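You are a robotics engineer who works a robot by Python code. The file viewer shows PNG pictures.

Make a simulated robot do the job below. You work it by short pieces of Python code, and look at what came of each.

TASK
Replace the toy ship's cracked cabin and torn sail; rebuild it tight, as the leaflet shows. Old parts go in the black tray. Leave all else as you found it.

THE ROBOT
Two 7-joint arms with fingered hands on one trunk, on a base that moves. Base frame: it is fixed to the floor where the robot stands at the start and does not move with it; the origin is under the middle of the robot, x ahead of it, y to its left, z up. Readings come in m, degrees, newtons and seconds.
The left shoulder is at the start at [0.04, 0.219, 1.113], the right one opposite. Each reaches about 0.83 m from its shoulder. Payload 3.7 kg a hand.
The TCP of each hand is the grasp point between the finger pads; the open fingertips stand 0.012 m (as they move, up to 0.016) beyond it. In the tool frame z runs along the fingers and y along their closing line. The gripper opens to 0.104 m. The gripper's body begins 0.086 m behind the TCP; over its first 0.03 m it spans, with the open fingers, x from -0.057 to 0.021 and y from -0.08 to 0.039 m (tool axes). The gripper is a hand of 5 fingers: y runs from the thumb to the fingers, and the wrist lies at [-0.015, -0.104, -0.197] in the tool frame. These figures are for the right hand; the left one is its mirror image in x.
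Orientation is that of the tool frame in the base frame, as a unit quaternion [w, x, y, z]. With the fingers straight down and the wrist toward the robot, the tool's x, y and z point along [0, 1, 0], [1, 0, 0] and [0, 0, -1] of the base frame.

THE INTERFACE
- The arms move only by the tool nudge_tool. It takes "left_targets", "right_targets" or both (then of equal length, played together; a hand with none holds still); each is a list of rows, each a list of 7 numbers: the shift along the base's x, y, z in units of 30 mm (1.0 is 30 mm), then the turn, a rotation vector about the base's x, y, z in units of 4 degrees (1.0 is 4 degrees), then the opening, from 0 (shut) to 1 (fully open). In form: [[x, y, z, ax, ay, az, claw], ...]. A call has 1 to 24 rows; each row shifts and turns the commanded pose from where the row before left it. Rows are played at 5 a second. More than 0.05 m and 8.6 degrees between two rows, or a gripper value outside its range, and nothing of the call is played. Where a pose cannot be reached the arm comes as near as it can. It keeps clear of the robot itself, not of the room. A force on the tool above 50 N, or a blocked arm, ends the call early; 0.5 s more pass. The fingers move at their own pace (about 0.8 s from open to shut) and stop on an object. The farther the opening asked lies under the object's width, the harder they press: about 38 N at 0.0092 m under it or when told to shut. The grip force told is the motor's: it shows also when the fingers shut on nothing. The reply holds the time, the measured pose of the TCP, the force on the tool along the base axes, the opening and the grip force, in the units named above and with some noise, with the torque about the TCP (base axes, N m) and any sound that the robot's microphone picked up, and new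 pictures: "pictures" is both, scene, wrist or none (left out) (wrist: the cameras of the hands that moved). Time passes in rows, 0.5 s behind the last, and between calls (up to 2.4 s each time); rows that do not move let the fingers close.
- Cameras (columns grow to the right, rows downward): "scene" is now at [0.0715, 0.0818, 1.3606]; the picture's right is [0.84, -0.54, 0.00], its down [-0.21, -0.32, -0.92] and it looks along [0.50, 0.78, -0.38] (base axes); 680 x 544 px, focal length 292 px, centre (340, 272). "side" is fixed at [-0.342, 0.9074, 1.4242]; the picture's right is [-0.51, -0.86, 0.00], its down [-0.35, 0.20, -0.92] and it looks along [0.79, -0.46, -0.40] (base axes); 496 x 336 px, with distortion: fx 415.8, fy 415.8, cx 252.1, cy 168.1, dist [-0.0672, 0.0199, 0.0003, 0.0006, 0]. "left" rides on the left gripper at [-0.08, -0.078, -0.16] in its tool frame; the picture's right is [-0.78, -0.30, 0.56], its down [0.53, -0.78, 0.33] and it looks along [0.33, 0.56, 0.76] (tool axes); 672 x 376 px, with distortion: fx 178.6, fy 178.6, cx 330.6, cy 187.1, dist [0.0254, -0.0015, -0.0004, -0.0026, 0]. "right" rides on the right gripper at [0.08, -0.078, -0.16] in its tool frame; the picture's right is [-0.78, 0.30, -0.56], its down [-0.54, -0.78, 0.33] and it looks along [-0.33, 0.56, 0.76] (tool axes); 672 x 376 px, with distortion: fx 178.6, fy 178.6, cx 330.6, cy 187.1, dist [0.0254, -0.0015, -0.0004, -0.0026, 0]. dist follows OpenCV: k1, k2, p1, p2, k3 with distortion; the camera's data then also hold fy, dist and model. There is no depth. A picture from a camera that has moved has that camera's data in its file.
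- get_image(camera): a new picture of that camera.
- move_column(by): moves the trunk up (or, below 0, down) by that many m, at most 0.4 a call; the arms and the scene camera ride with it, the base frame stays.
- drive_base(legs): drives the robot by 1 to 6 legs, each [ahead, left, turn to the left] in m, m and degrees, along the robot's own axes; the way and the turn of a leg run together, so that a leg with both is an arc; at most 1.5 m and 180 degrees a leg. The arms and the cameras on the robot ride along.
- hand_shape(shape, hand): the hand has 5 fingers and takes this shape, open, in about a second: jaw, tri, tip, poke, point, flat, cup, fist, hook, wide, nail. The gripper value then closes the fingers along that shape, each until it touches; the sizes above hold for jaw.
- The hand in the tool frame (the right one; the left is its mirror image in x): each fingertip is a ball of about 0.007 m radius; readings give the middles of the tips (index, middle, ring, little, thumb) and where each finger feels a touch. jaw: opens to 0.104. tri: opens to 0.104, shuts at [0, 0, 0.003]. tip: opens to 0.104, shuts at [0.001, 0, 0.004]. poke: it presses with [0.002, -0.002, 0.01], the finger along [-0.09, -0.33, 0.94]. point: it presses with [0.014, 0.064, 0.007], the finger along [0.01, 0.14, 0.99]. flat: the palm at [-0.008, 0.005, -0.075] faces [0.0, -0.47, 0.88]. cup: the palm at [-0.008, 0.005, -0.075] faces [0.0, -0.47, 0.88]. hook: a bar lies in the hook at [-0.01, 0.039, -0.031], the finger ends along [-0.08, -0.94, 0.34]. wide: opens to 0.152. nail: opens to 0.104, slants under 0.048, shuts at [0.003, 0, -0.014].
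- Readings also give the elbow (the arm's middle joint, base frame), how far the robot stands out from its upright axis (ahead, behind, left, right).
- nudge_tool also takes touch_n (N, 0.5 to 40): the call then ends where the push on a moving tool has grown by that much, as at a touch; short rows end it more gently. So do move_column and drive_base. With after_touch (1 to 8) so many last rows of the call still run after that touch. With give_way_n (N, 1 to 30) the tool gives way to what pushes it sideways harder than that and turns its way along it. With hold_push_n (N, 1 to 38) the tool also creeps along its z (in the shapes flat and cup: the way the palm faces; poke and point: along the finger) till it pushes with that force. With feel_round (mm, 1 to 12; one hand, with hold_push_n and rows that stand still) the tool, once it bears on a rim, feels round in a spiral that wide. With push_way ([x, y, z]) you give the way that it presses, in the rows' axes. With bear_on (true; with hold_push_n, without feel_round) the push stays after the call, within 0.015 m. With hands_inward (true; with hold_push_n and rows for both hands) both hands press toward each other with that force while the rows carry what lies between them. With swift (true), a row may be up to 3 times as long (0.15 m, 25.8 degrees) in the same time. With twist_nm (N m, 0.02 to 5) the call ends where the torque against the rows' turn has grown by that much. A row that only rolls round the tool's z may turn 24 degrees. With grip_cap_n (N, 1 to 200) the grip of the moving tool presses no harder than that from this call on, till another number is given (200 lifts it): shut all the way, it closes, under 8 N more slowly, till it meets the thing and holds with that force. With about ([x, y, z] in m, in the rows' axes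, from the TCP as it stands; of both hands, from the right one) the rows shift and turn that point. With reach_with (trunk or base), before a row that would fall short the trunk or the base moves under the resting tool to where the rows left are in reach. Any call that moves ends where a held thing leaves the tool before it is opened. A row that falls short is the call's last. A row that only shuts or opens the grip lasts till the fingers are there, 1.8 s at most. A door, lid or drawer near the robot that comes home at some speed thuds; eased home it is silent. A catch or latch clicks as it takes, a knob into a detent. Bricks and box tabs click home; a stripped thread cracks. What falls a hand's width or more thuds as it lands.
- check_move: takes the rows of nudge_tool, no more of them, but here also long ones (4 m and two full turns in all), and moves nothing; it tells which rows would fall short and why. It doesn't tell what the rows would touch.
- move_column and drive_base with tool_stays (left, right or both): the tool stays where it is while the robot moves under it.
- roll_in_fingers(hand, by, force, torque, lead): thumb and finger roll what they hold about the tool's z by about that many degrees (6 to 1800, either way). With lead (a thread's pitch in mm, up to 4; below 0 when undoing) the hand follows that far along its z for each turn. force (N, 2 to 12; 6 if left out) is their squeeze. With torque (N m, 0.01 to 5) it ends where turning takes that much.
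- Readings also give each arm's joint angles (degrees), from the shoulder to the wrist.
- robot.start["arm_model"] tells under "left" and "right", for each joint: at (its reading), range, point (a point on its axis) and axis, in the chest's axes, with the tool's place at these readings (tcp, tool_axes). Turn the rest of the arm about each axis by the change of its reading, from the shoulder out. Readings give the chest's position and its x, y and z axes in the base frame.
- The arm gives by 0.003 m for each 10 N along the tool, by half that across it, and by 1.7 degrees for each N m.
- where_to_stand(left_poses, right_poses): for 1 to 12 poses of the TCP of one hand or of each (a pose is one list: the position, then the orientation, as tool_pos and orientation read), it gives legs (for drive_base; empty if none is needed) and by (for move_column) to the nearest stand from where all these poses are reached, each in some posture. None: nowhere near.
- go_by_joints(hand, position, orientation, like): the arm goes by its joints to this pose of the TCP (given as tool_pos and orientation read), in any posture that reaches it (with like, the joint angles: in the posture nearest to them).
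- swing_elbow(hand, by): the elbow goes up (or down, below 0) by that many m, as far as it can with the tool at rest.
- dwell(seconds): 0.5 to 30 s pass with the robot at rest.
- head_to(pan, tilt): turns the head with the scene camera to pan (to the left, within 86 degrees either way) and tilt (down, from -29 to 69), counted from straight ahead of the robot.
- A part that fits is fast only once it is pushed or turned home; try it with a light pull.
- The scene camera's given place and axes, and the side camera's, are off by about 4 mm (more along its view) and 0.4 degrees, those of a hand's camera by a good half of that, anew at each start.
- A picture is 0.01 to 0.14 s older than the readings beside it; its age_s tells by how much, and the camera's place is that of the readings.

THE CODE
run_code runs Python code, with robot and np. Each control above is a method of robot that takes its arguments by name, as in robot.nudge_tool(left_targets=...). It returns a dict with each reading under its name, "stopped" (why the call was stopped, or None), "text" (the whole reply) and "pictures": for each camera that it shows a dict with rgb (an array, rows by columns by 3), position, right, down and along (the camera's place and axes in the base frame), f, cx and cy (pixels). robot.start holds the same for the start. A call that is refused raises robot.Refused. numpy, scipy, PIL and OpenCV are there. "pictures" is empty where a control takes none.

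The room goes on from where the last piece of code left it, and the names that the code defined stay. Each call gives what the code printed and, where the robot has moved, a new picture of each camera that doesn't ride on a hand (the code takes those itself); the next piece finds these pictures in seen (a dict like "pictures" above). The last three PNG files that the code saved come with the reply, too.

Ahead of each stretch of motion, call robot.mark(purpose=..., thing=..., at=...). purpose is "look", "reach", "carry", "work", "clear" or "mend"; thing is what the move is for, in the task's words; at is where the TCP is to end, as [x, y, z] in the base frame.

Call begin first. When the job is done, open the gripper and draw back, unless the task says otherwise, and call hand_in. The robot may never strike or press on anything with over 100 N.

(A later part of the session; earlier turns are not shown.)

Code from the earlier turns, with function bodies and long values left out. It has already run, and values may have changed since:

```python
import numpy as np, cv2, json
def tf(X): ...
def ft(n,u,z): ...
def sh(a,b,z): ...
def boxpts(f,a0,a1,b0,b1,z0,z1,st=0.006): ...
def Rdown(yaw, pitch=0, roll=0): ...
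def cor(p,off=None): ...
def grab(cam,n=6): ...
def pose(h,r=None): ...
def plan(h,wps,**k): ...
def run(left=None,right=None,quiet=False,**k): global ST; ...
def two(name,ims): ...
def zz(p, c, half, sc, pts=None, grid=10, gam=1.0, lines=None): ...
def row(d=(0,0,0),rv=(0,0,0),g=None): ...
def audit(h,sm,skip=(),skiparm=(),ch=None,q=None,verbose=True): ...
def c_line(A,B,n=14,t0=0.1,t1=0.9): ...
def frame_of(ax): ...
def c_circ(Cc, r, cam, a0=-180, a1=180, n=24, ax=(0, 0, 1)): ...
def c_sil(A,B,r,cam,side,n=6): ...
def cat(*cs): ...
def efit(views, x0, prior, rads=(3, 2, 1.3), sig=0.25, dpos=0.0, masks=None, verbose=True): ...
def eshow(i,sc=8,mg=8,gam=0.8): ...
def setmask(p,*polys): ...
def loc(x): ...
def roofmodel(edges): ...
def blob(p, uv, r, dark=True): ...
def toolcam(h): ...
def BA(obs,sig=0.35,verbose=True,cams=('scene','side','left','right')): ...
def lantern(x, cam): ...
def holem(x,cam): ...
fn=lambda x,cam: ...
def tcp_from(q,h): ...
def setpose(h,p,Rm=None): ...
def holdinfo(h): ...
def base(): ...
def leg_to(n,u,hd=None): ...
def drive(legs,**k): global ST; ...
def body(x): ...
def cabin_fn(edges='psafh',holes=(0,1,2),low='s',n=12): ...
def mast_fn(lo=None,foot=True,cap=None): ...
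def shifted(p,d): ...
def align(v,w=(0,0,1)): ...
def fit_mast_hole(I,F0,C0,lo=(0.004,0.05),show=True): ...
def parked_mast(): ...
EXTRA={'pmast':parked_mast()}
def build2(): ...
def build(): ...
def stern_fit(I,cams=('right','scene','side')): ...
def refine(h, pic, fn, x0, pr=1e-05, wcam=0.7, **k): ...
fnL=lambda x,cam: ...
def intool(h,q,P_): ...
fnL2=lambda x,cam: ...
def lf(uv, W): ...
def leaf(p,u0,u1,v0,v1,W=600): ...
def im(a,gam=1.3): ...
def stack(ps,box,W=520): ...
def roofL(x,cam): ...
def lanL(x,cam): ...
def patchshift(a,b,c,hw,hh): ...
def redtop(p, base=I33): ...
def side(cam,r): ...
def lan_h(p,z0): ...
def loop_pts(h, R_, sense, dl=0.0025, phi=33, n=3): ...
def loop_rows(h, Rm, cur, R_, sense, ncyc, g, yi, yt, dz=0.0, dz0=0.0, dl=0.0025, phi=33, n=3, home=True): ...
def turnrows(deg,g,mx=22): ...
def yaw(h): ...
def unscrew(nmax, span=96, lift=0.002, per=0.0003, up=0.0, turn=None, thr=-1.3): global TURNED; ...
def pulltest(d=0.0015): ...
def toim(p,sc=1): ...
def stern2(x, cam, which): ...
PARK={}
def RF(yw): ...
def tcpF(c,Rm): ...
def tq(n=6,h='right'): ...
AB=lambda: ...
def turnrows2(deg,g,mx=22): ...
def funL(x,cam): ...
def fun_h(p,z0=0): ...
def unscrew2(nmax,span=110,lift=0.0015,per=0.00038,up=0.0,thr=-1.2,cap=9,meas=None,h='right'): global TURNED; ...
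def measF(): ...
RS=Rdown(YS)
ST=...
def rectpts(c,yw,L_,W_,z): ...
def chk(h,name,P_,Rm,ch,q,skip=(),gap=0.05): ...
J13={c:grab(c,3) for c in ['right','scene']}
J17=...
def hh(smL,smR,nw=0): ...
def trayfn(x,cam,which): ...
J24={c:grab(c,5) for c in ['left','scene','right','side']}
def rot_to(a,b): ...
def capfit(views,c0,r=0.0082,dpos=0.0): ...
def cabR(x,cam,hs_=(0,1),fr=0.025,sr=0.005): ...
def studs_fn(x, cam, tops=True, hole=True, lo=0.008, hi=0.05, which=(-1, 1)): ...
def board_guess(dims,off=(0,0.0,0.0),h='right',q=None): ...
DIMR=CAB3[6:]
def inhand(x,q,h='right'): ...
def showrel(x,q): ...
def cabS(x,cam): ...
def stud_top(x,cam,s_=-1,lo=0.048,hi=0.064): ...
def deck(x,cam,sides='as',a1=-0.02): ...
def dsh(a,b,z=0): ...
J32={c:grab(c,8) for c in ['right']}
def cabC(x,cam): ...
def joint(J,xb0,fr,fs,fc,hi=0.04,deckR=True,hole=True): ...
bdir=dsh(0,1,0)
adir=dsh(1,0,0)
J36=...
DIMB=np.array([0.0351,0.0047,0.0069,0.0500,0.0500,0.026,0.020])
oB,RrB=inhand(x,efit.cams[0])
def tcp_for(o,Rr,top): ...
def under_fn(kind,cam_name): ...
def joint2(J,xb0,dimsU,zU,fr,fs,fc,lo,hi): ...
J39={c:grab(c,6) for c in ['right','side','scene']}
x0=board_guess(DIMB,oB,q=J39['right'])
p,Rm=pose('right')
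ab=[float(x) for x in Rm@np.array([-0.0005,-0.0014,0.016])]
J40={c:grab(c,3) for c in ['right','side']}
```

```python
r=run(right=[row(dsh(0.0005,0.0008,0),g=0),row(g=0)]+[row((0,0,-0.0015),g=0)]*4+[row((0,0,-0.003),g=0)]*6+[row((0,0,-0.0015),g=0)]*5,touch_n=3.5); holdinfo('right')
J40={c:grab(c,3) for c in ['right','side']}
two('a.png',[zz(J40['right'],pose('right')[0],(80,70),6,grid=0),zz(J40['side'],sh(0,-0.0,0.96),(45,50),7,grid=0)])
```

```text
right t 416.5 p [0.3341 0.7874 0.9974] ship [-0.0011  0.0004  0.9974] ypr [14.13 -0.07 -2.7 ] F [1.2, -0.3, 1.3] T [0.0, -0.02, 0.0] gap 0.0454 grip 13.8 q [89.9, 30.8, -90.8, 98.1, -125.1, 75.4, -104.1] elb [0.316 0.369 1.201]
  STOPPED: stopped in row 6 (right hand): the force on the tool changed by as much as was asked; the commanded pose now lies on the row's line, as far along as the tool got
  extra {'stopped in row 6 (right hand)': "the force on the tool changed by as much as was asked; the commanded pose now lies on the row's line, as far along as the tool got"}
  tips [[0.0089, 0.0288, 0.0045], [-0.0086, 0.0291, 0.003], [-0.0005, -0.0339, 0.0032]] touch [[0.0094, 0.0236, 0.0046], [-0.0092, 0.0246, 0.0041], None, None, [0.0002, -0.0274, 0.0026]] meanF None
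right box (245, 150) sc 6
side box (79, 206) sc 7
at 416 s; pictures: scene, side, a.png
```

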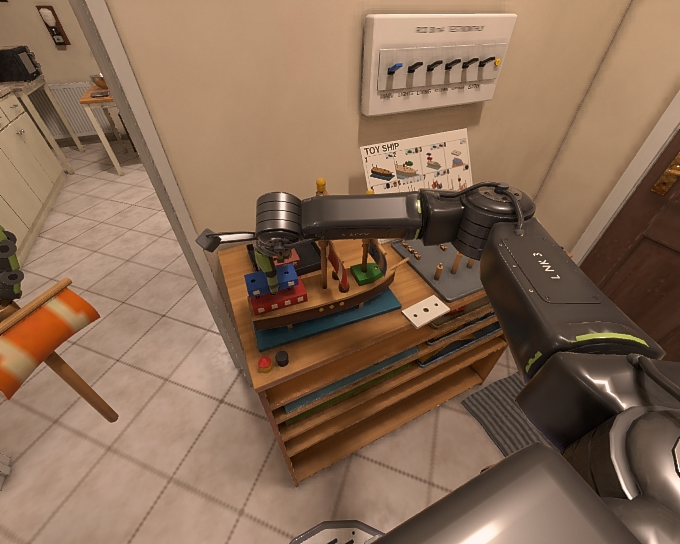

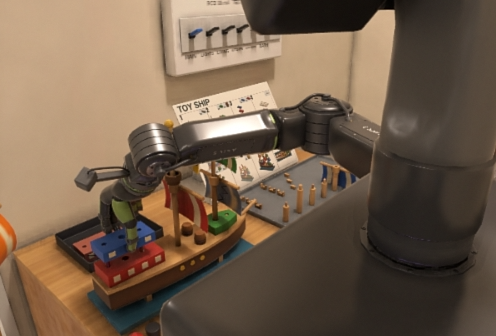

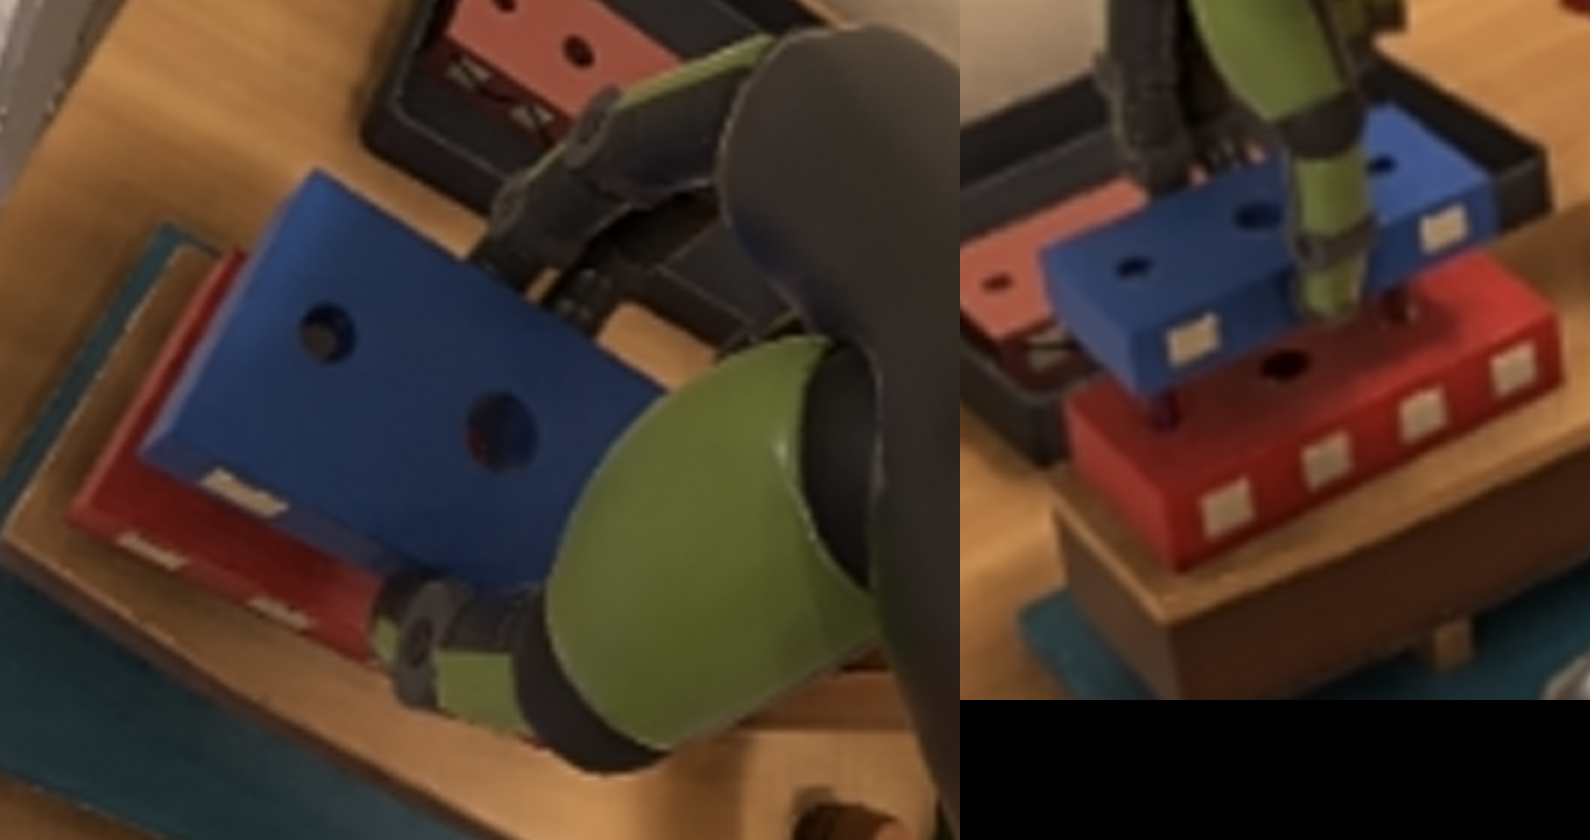

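```python
J40={c:grab(c,8) for c in ['right','side','scene']}
x0=board_guess(DIMB,oB,q=J40['right']); x0[4]=0
e,y=joint2(J40,x0,DIMR,0.0252,lambda x,c:cabR(x,c,(0,1),0.025,-0.005),cabS,cabC,0.027,0.036)
q=efit.cams[0]; Ts=loc(y[6:10]); T,Rb=body(np.r_[y[:6],DIMB])
circ=lambda C_,r_: [C_+r_*np.array([np.cos(t),np.sin(t),0]) for t in np.linspace(0,2*np.pi,30)]
sh_=cor(J40['right'])['position']-q['position']
im=zz(J40['right'],T(-0.035,0,0)+sh_,(12,12),30,grid=0,gam=0.55,lines=[circ(T(-0.035,0,0)+sh_,0.0047),circ(Ts(-0.035,0,0.0665)+sh_,0.0033)])
im2=zz(J40['right'],T(-0.035,0,0)+sh_,(12,12),30,grid=0,gam=0.55)
two('c.png',[im,im2])
```

```text
fit: ['right 104/126 med 0.11', 'side 145/187 med 0.15', 'scene 75/104 med 0.17']
hole minus stud tip: aft [ -0.2   0.5 -13.6] fwd [ -0.2   0.5 -13.3] pitch -0.25 roll -0.26 under [ 0.05 -0.79] 0.11 studs [  0.4   0.  929.9  -2.5]
  in tool [-0.6 -1.3 -4.2] rot [ 0.25 -2.9   0.36] | ship [   0.1    0.6 1002.5] yaw-ship -0.09 pitch -0.25 roll -0.26
right box (287, 193) sc 30
right box (287, 193) sc 30
at 416 s; pictures: c.png
```

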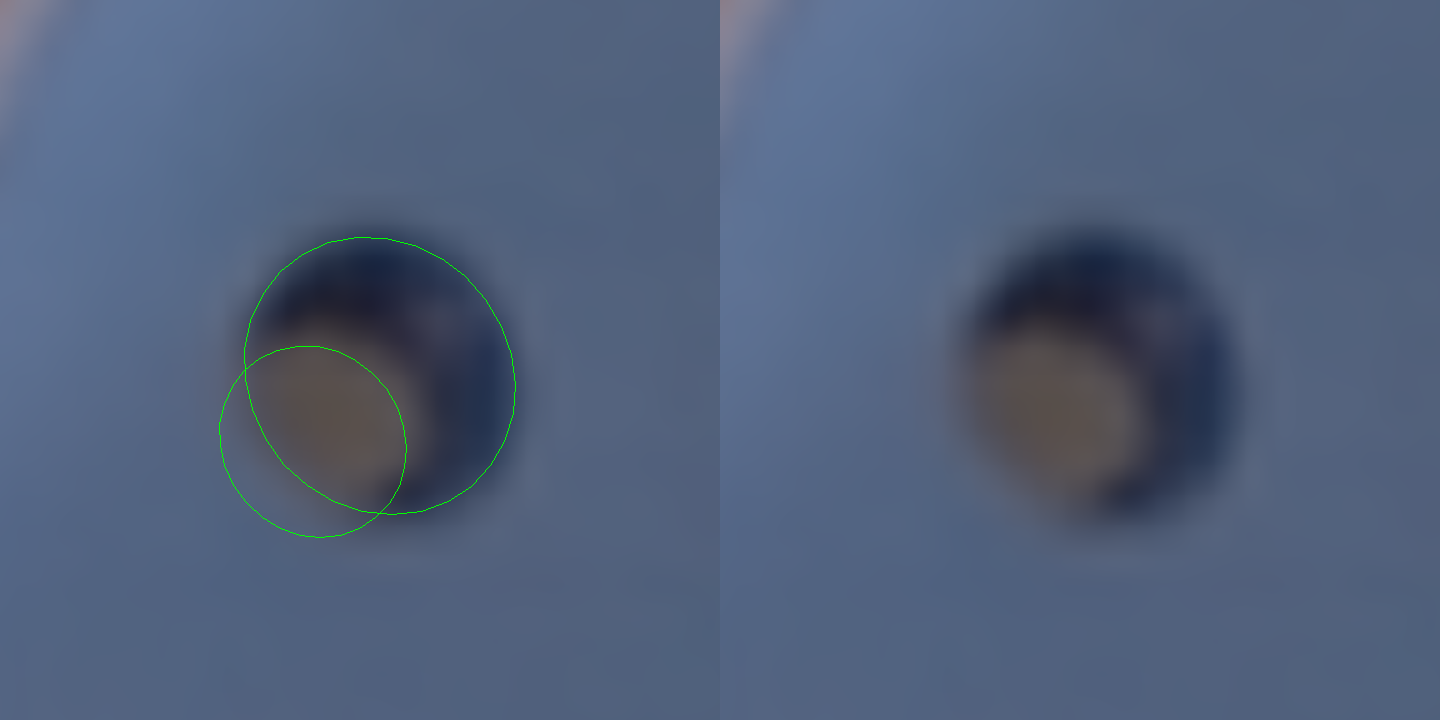

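```python
r=run(right=[row(dsh(0,-0.0007,0.0012),g=0),row(dsh(0,-0.0007,0),g=0),row(g=0)]+[row((0,0,-0.0015),g=0)]*4+[row((0,0,-0.003),g=0)]*6+[row((0,0,-0.0015),g=0)]*6,touch_n=4.5); holdinfo('right')
J41={c:grab(c,3) for c in ['right','side']}
two('a.png',[zz(J41['right'],pose('right')[0],(80,70),6,grid=0),zz(J41['side'],sh(0,-0.0,0.96),(45,50),7,grid=0)])
```

```text
right t 418.5 p [0.3338 0.7869 0.9974] ship [-0.0007 -0.      0.9974] ypr [14.22  0.02 -2.77] F [2.3, 1.1, 0.6] T [0.03, -0.01, 0.02] gap 0.0454 grip 14.0 q [89.9, 31.1, -90.8, 98.5, -125.4, 75.3, -104.0] elb [0.316 0.368 1.199]
  STOPPED: stopped in row 8 (right hand): the force on the tool changed by as much as was asked; the commanded pose now lies on the row's line, as far along as the tool got
  extra {'stopped in row 8 (right hand)': "the force on the tool changed by as much as was asked; the commanded pose now lies on the row's line, as far along as the tool got"}
  tips [[0.0089, 0.0288, 0.0045], [-0.0092, 0.0291, 0.0035], [0.0001, -0.0317, 0.0036]] touch [[0.0092, 0.0253, 0.0028], [-0.009, 0.025, 0.0037], None, None, [0.0, -0.0267, 0.0026]] meanF None
right box (246, 151) sc 6
side box (79, 206) sc 7
at 419 s; pictures: scene, side, a.png
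```

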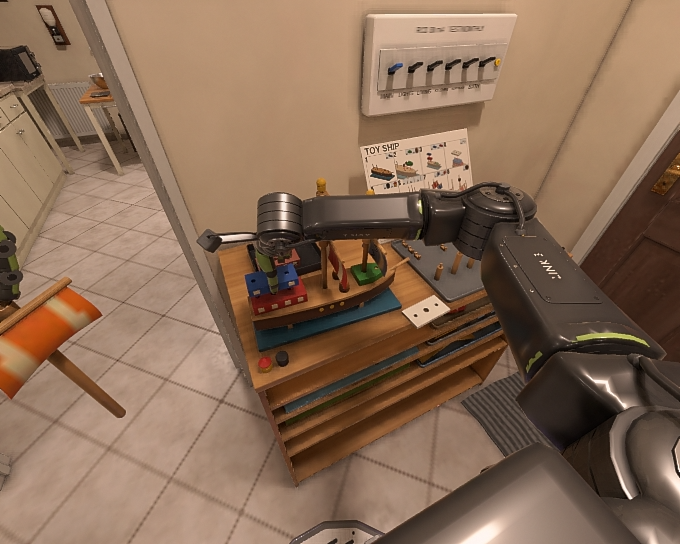

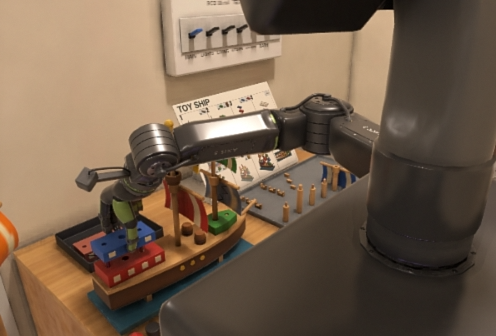

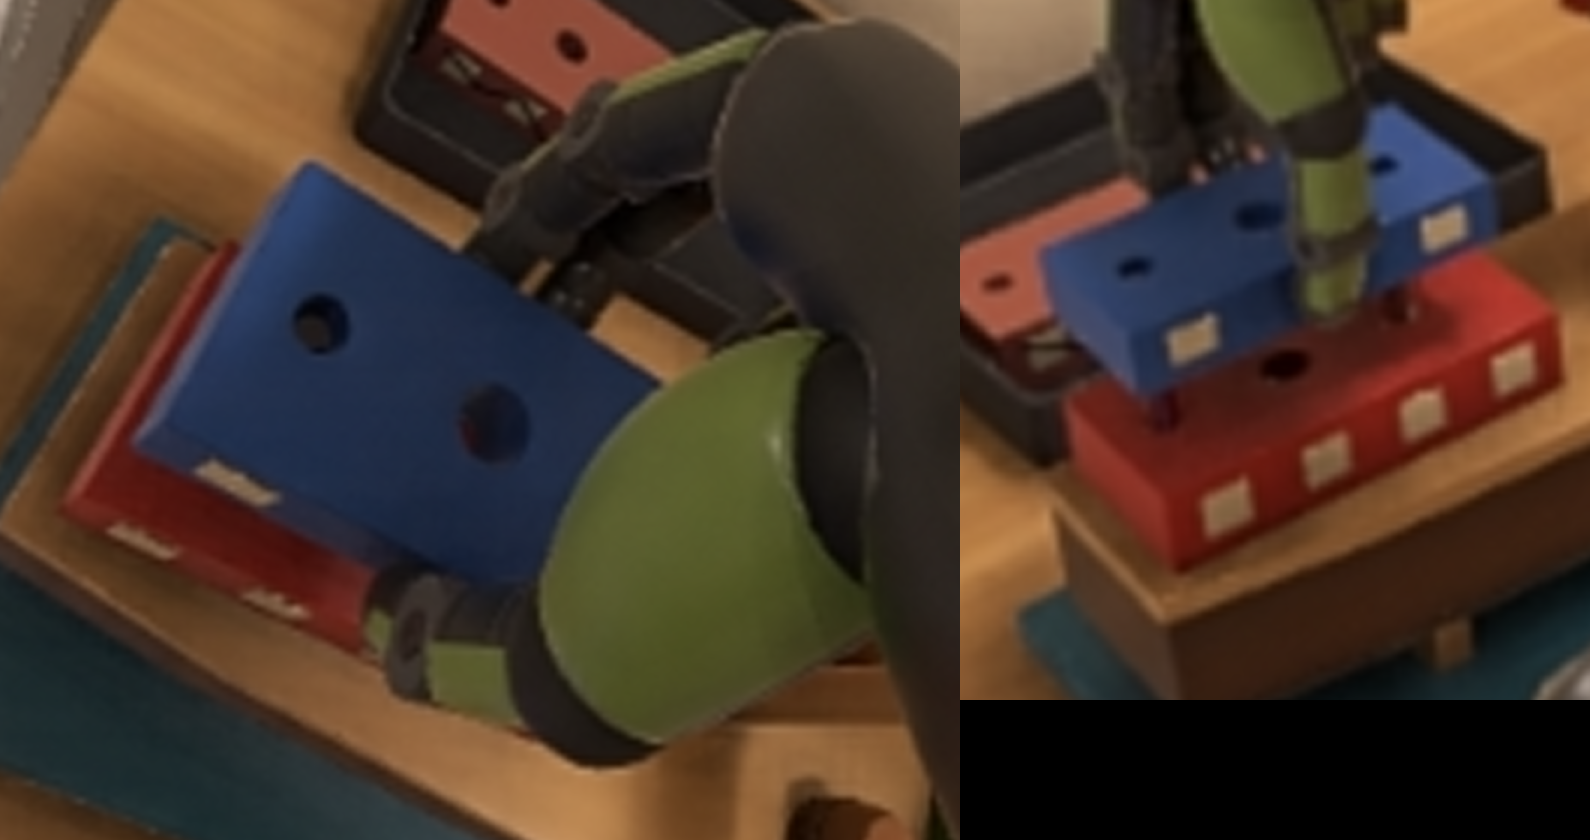

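```python
def fab(h='right',key='_mean force'):
    F=np.array(ST.get(h+key) or ST[h+'_wrist_force']); return np.round([F@adir,F@bdir,F[2]],2)
r=run(right=[row(dsh(0,0.0011,0.002),g=0),row(dsh(0,0.0011,0),g=0),row(g=0),row(g=0),row(g=0)]); holdinfo('right'); print(fab())
J42={c:grab(c,8) for c in ['right','side','scene']}
x0=board_guess(DIMB,oB,q=J42['right']); x0[4]=0
e,y=joint2(J42,x0,DIMR,0.0252,lambda x,c:cabR(x,c,(0,1),0.025,-0.005),cabS,cabC,0.027,0.036)
two('c.png',[zz(j['right'],(299,205),(12,12),25,grid=0,gam=0.55) for j in (J40,J41,J42)])
```

```text
right t 420.1 p [0.3352 0.7865 0.9999] ship [0.     0.0013 0.9999] ypr [14.22  0.02 -2.77] F [0.8, 0.0, -0.7] T [0.01, 0.0, -0.01] gap 0.0453 grip 14.4 q [90.1, 31.0, -90.7, 98.3, -125.1, 75.4, -104.2] elb [0.314 0.365 1.201]
  tips [[0.0083, 0.03, 0.004], [-0.008, 0.0287, 0.0041], [-0.0001, -0.0335, 0.0032]] touch [[0.0087, 0.0241, 0.0039], [-0.0075, 0.0242, 0.0046], None, None, [0.0, -0.0281, 0.0026]] meanF [0.83, 0.25, -0.93]
[-0.04  0.87 -0.93]
fit: ['right 103/126 med 0.14', 'side 142/187 med 0.14', 'scene 80/104 med 0.12']
hole minus stud tip: aft [  0.3   1.  -12.1] fwd [  0.3   0.7 -11.6] pitch -0.37 roll -0.15 under [ 0.01 -0.49] -0.09 studs [  0.6   0.6 929.7   0.2]
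  in tool [-0.5 -1.7 -4.3] rot [ 0.29 -3.03  0.49] | ship [   0.8    1.5 1003.8] yaw-ship -0.16 pitch -0.37 roll -0.15
right box (287, 193) sc 25
right box (287, 193) sc 25
right box (287, 193) sc 25
at 421 s; pictures: scene, side, c.png
```

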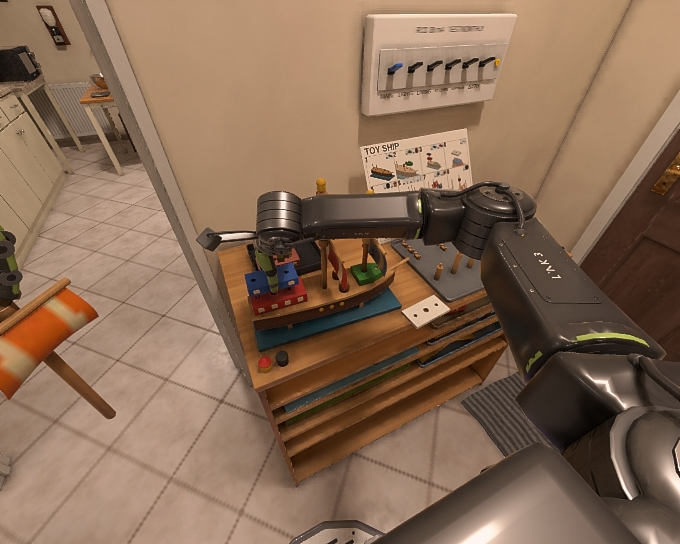

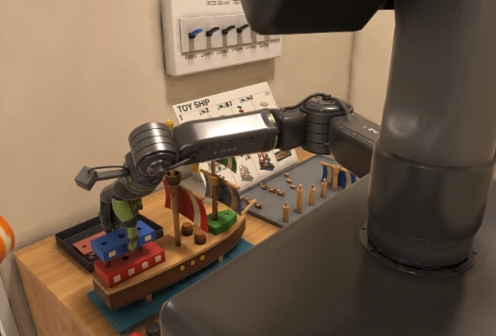

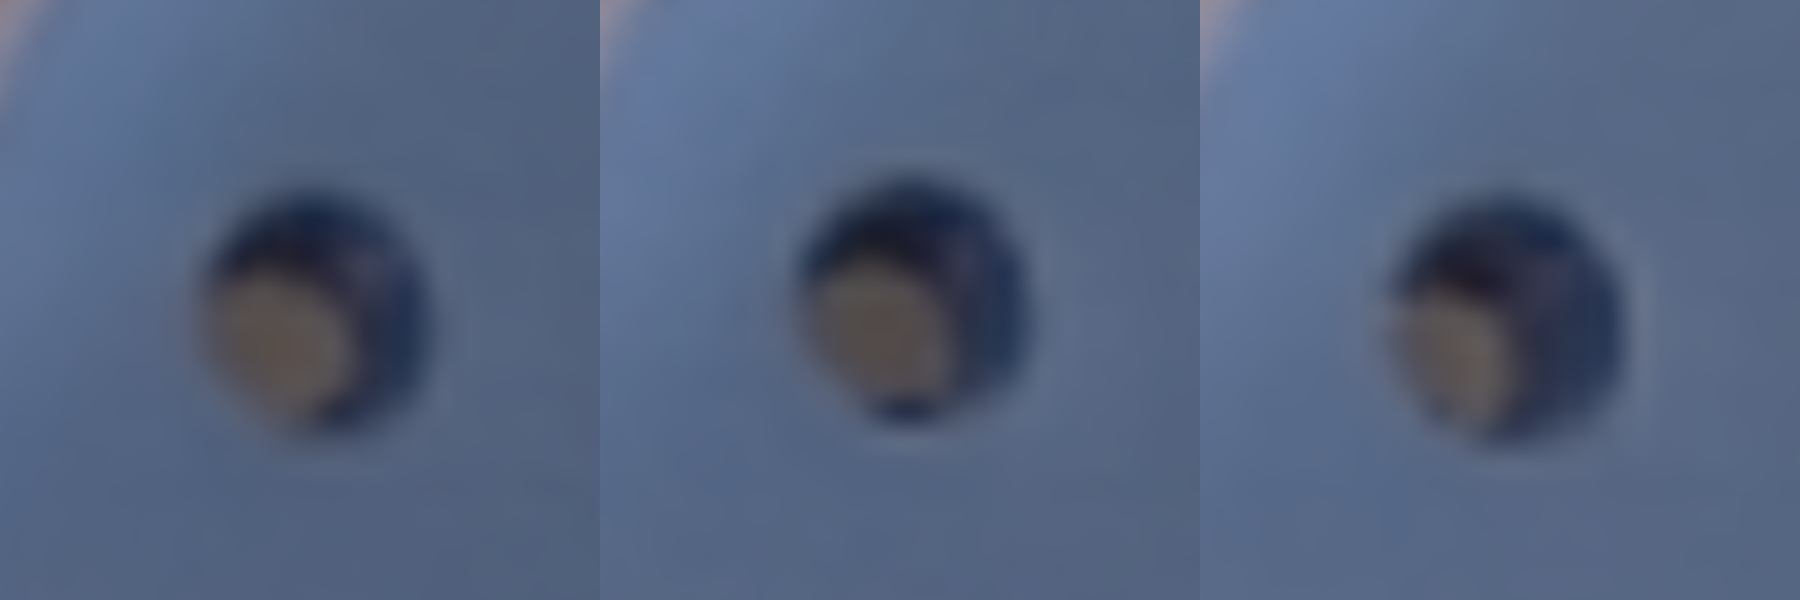

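```python
r=run(right=[row(dsh(0,0.0003,-0.001),g=0)]+[row((0,0,-0.0015),g=0)]*4+[row((0,0,-0.003),g=0)]*6+[row((0,0,-0.0015),g=0)]*7,touch_n=6); holdinfo('right'); print(fab())
J43={c:grab(c,3) for c in ['right','side']}
two('a.png',[zz(J43['right'],pose('right')[0],(80,70),6,grid=0),zz(J43['side'],sh(0,-0.0,0.96),(45,50),7,grid=0)])
```

```text
right t 424.8 p [0.3362 0.7868 0.9691] ship [-0.      0.0023  0.9691] ypr [14.22 -0.07 -2.7 ] F [0.2, 0.5, 1.1] T [0.01, 0.02, 0.01] gap 0.0453 grip 13.5 q [87.2, 30.7, -92.3, 97.5, -128.3, 73.0, -103.0] elb [0.316 0.369 1.182]
  STOPPED: stopped in row 18 (right hand): the force on the tool changed by as much as was asked; the commanded pose now lies on the row's line, as far along as the tool got
  extra {'stopped in row 18 (right hand)': "the force on the tool changed by as much as was asked; the commanded pose now lies on the row's line, as far along as the tool got"}
  tips [[0.0083, 0.03, 0.004], [-0.0089, 0.0285, 0.003], [-0.0001, -0.0335, 0.0032]] touch [[0.008, 0.0238, 0.0038], [-0.008, 0.0243, 0.0038], None, None, [0.0006, -0.0273, 0.0038]] meanF None
[-0.44  0.31  1.1 ]
right box (245, 152) sc 6
side box (79, 206) sc 7
at 425 s; pictures: scene, side, a.png
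```

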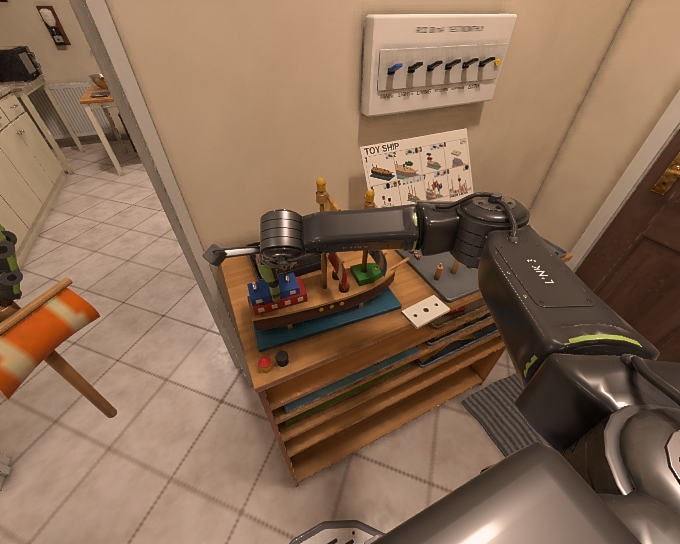

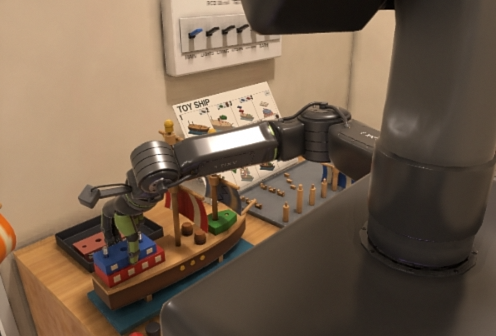

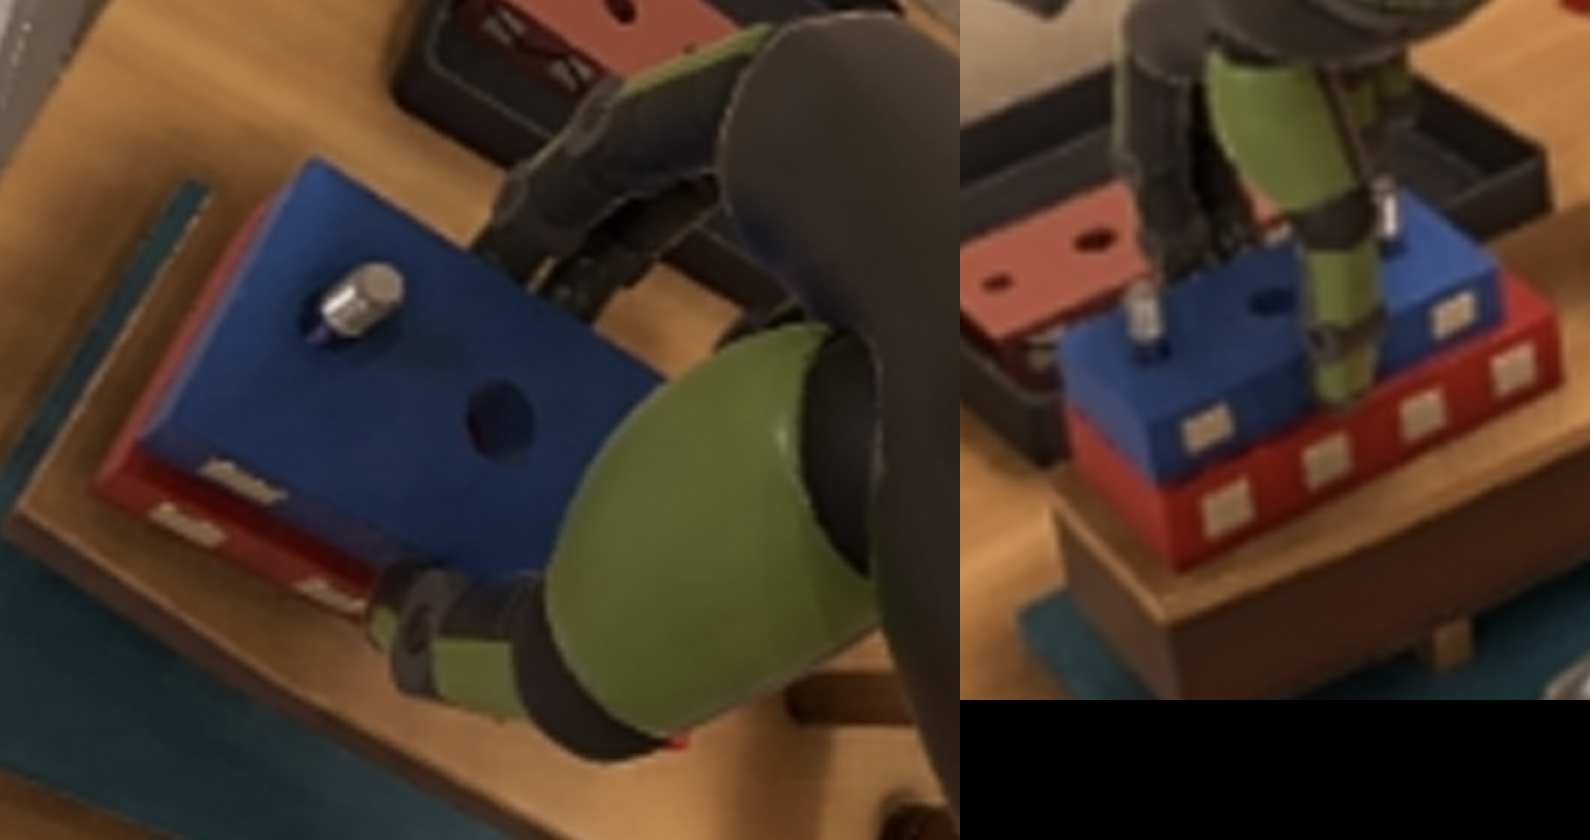

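```python
J43={c:grab(c,8) for c in ['right']}
x0=board_guess(DIMB,(-0.0005,-0.0015,-0.0045),q=J43['right']); x0[4]=0
x,sd=efit([(J43['right'],lambda x,c:cabR(x,c,(1,),0.025,-0.005))],x0,[.002,.002,.001,2,0.1,0.1]+[1e-5]*7,rads=(2.5,2,1.3)); showrel(x,efit.cams[0]); BLUESEAT=x.copy()
def top_fn(x,cam): return cat(c_circ(sh(x[0],x[1],x[2]),x[3],cam,100,260,10),*[c_sil(sh(x[0],x[1],x[2]-0.010),sh(x[0],x[1],x[2]-0.002),x[3]+0.0003,cam,s_,5) for s_ in(1,-1)])
x2,sd=efit([(J43['right'],top_fn)],[-0.0347,0.0003,x[2]+0.0215,0.0033],[.002,.002,1e-5,.0004],rads=(2.5,2,1.3)); print(np.round(x2*1000,2)); e2=eshow(0,sc=20)
p,Rm=pose('right'); PRk,RRk=PARK['roof']
EXTRA['cabins']=np.vstack([EXTRA['cabins'],boxpts(sh,-0.05,0.0545,-0.026,0.026,0.956,0.975,0.006)]); OB=build2()
wps=[(p+[0,0,0.025],RS,0.62,0.018),(sh(0.002,-0.01,1.025),RS,0.64),(ft(0.46,0.64,1.028),RS,0.66),(ft(0.40,0.56,0.99),RS,0.66),(ft(0.40,0.37,0.935),Rdown(20),0.66),(PRk+ft(-0.004,0.003,0.05),RRk,0.66),(PRk+[0,0,0.022],RRk,0.66,0.018)]
sm,rows=plan('right',wps,v=0.04,blend=0.025)
if audit('right',sm[1:],skip=('table',)):
    robot.mark(purpose='reach',thing='cabin roof',at=[float(x) for x in PRk])
    r=run(right=[row(g=0.61)]*2+rows)
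    J44={c:grab(c,4) for c in ['right','side','scene']}
    two('a.png',[zz(J44['right'],PRk,(80,65),5,grid=0),zz(J44['scene'],sh(0,0,0.95),(45,35),7,grid=0),e2])
    two('b.png',[zz(J44['side'],sh(0,0,0.96),(45,35),9,grid=0),zz(J13['side'] if 'side' in J13 else seen['side'],sh(0,0,0.96),(45,35),9,grid=0)]); holdinfo('left')
```

```text
fit: ['right 59/70 med 0.19']
  in tool [-0.7 -1.4 -4. ] rot [ 0.16 -2.81  0.5 ] | ship [  0.7   1.9 974.2] yaw-ship -0.28 pitch -0.12 roll -0.01
fit: ['right 17/20 med 0.09']
[-34.51   0.96 995.69   3.51]
right 18 rows; hand (-0.003, 'index', 'cabins', 0) arm (0.032, 'fore2', 'main', 0) ikerr 0.0000 q [  81   85 -103  105 -111   33 -158] margin [76 52 44  6 32 26 14] elbow [0.08 0.2  1.19]
at 425 s; pictures: none, as the robot has not moved
```

```python
STM=sh(0.0006,0.0012,0)
if audit('right',sm[3:],skip=('table',)):
    robot.mark(purpose='reach',thing='cabin roof',at=[float(x) for x in PRk])
    r=run(right=[row(g=0.62)]*2+rows)
    J44={c:grab(c,4) for c in ['right','side','scene']}
    two('a.png',[zz(J44['right'],PRk,(80,65),5,grid=0),zz(J44['scene'],sh(0,0,0.95),(45,35),7,grid=0),e2])
    holdinfo('left')
    def shiftof(pa,pb,box):
        a=pa['rgb'][box[1]:box[3],box[0]:box[2]].mean(2).astype(np.float32); b=pb['rgb'][box[1]:box[3],box[0]:box[2]].mean(2).astype(np.float32)
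        W=np.eye(2,3,dtype=np.float32); cv2.findTransformECC(a,b,W,cv2.MOTION_TRANSLATION,(3,100,1e-6),None,1); return np.round(W[:,2],2)
    for nm,j in (('J17',J17),('J24',J24),('J32',J32),('J36',J36)): print(nm,shiftof(j['side'],J44['side'],(85,292,165,330)),shiftof(j['side'],J44['side'],(160,120,235,250)))
    two('b.png',[zz(J44['side'],sh(0,0,0.96),(45,35),9,grid=0),zz(J36['side'],sh(0,0,0.96),(45,35),9,grid=0)])
```

```text
right 16 rows; hand (0.018, 'middle', 'proof', 15) arm (0.064, 'fore2', 'main', 0) ikerr 0.0000 q [  81   85 -103  105 -111   33 -158] margin [76 54 44  6 32 26 14] elbow [0.08 0.2  1.19]
right t 430.8 p [0.3255 0.4265 0.8844] ship [ 0.347  -0.0951  0.8844] ypr [25.07  0.29 -0.18] F [0.6, -0.2, -0.2] T [0.0, 0.01, 0.0] gap 0.0702 grip 0.0 q [75.6, 85.7, -97.2, 105.3, -111.1, 33.7, -157.9] elb [0.073 0.203 1.188]
right box (236, 159) sc 5
scene box (227, 258) sc 7
  tips [[-0.0077, 0.0094, 0.0047], [0.0097, 0.011, 0.0054], [0.0008, -0.0132, 0.0032]] touch [[-0.005, 0.005, 0.0046], [0.0058, 0.0078, 0.0041], None, None, [0.0005, -0.0066, 0.0019]] meanF None
J17 [-0.93 -0.95] [0.01 0.15]
J24 [-0.07  0.03] [-0.02  0.  ]
J32 [-0.68 -0.36] [-0.06 -0.03]
J36 [-0.05  0.03] [0. 0.]
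side box (79, 221) sc 9
side box (79, 221) sc 9
at 431 s; pictures: scene, side, a.png, b.png
```

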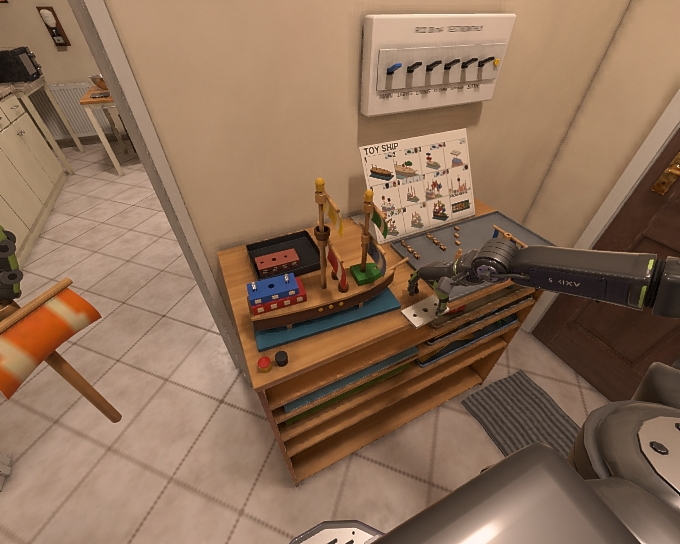

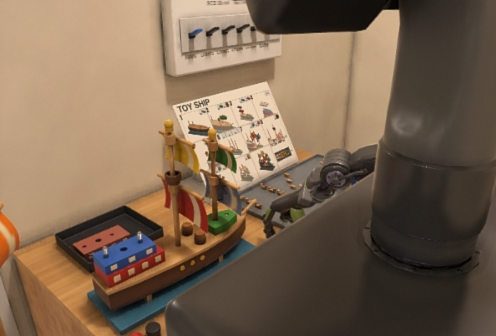

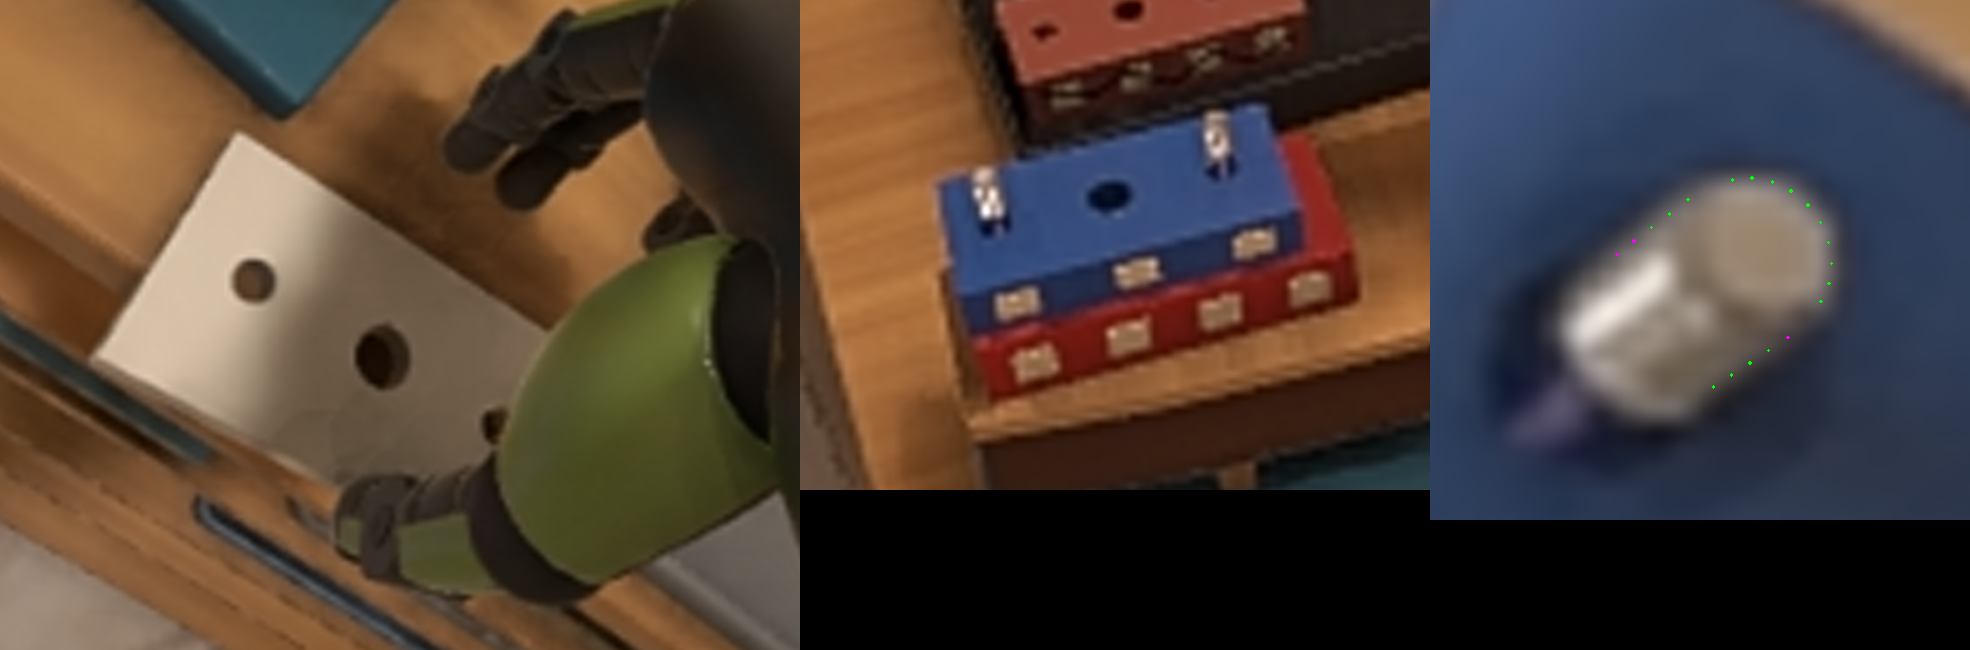

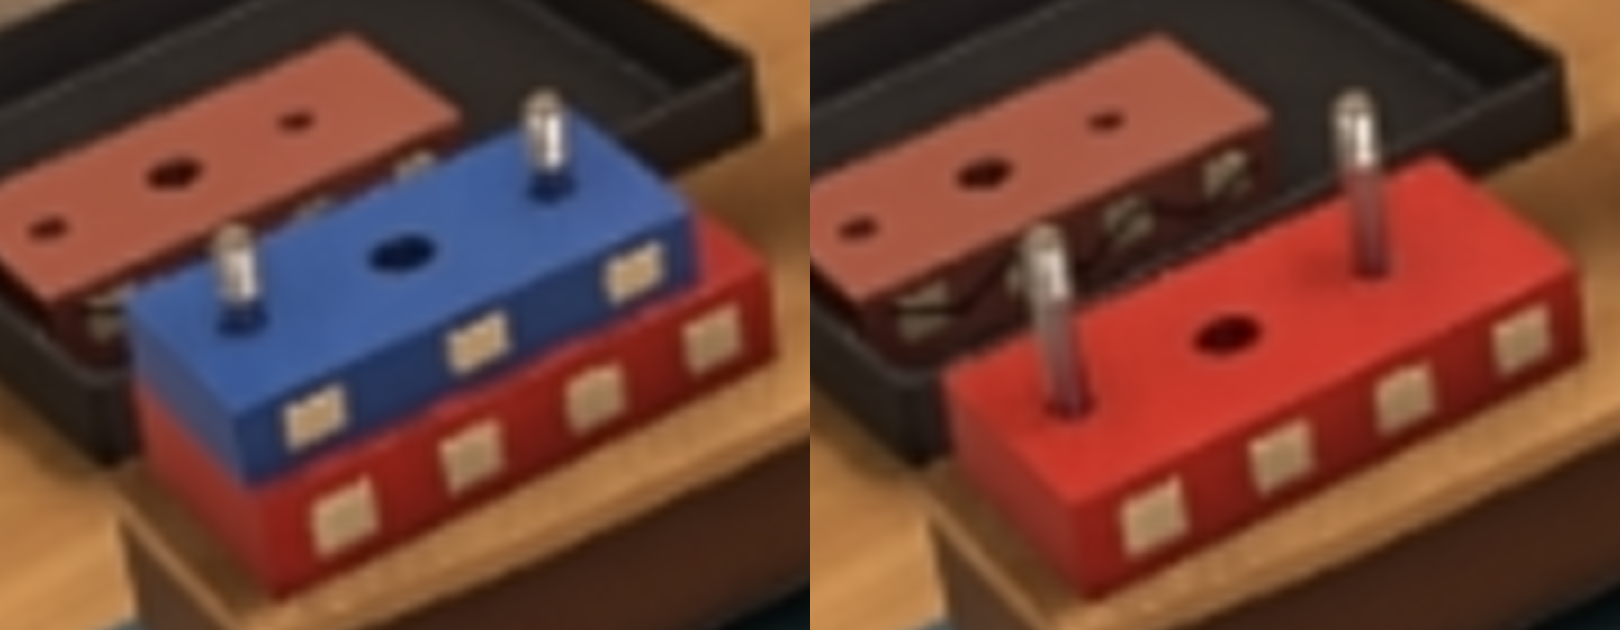

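```python
DIMF=np.array([0.0351,0.0047,0.0069,0.0553,0.0553,0.0293,0.008])
def roofR(x,cam,hs_=(0,1),fr=0.02,sr=0.0):
    T,Rm=body(x); sp,r1,r2,la,lf,hw,ht=x[6:13]
    cs=[c_line(T(-la,hw,0),T(fr,hw,0),14,.05,.95),c_line(T(-la,-hw,-ht),T(sr,-hw,-ht),12,.05,.95),c_line(T(-la,-hw,-ht),T(-la,hw,-ht),12)]
    for i in hs_: cs.append(c_circ(T((i-1)*sp,0,0),r2 if i==1 else r1,cam,n=14,ax=Rm[:,2]))
    return cat(*cs)
x0=np.r_[PRk[0]-0.002,PRk[1],0.858,25-90,0,0,DIMF]
x,sd=efit([(J44['right'],roofR)],x0,[.004,.004,.0005,3,.01,.01,1e-5,3e-4,3e-4,1e-3,1e-5,1e-3,1e-5],rads=(5,4,3,2,1.3)); print(x[:4],tf(x[:3]),np.round(x[6:]*1000,2)); e1=eshow(0)
Rg=Rdown(x[3]+90); Pg=np.r_[x[:2],0.8618]; print(Pg-pose('right')[0]); DIMF2=x[6:].copy()
two('c.png',[e1])
```

```text
fit: ['right 61/66 med 0.07']
[  0.3199   0.4236   0.8578 -66.5114] [0.4346 0.3048 0.8578] [35.1   4.79  7.05 53.99 55.3  28.88  8.  ]
[-0.0056 -0.0029 -0.0226]
at 431 s; pictures: c.png
```

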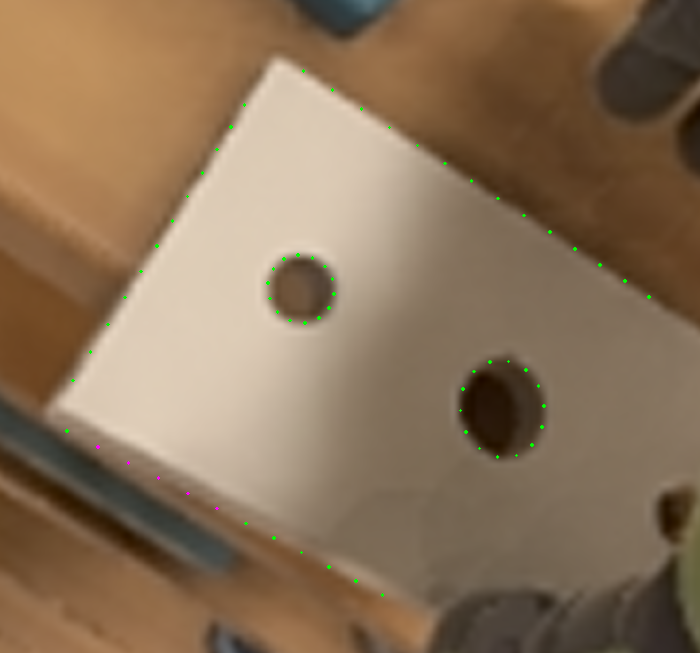

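```python
DIMF=np.array([0.0351,0.0047,0.0070,0.0550,0.0550,0.029,0.008])
sm,rows=plan('right',[(Pg+[0,0,0.013],Rg,0.66),(Pg+[0,0,0.0003],Rg,0.65,0.005)],v=0.01,ease=1.5,blend=0.003)
r=run(right=rows+[row(g=0),row(g=0)],grip_cap_n=13); holdinfo('right')
J45={c:grab(c,4) for c in ['right']}
x0=board_guess(DIMF,(0.0,0,0.004),q=J45['right'])
x,sd=efit([(J45['right'],lambda x,c:roofR(x,c,(0,1),0.015,-0.005))],x0,[.002,.002,.001,2,0.5,0.5]+[1e-5]*7,rads=(4,3,2,1.3)); showrel(x,efit.cams[0]); two('a.png',[eshow(0),zz(J45['right'],Pg,(80,65),5,grid=0)])
oF,RrF=inhand(x,efit.cams[0])
```

```text
right t 433.6 p [0.3193 0.4217 0.8625] ship [ 0.3502 -0.1022  0.8625] ypr [23.83 -0.07  0.32] F [1.0, 0.0, -0.4] T [-0.05, -0.02, -0.02] gap 0.0523 grip 13.3 q [72.8, 84.9, -98.5, 104.8, -116.9, 31.1, -152.2] elb [0.076 0.204 1.183]
  tips [[0.0076, 0.0324, 0.0036], [-0.0078, 0.0327, 0.0041], [-0.0003, -0.0347, 0.0037]] touch [[0.0077, 0.0284, 0.0048], [-0.0081, 0.028, 0.0038], None, None, [-0.0003, -0.0299, 0.0027]] meanF [-0.36, -0.17, 0.12]
fit: ['right 60/66 med 0.20']
  in tool [-0.7 -0.1  4.7] rot [-0.49  0.28  0.49] | ship [ 349.4 -100.8  856. ] yaw-ship 9.30 pitch -0.05 roll 0.40
right box (245, 155) sc 5
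at 434 s; pictures: scene, side, a.png
```

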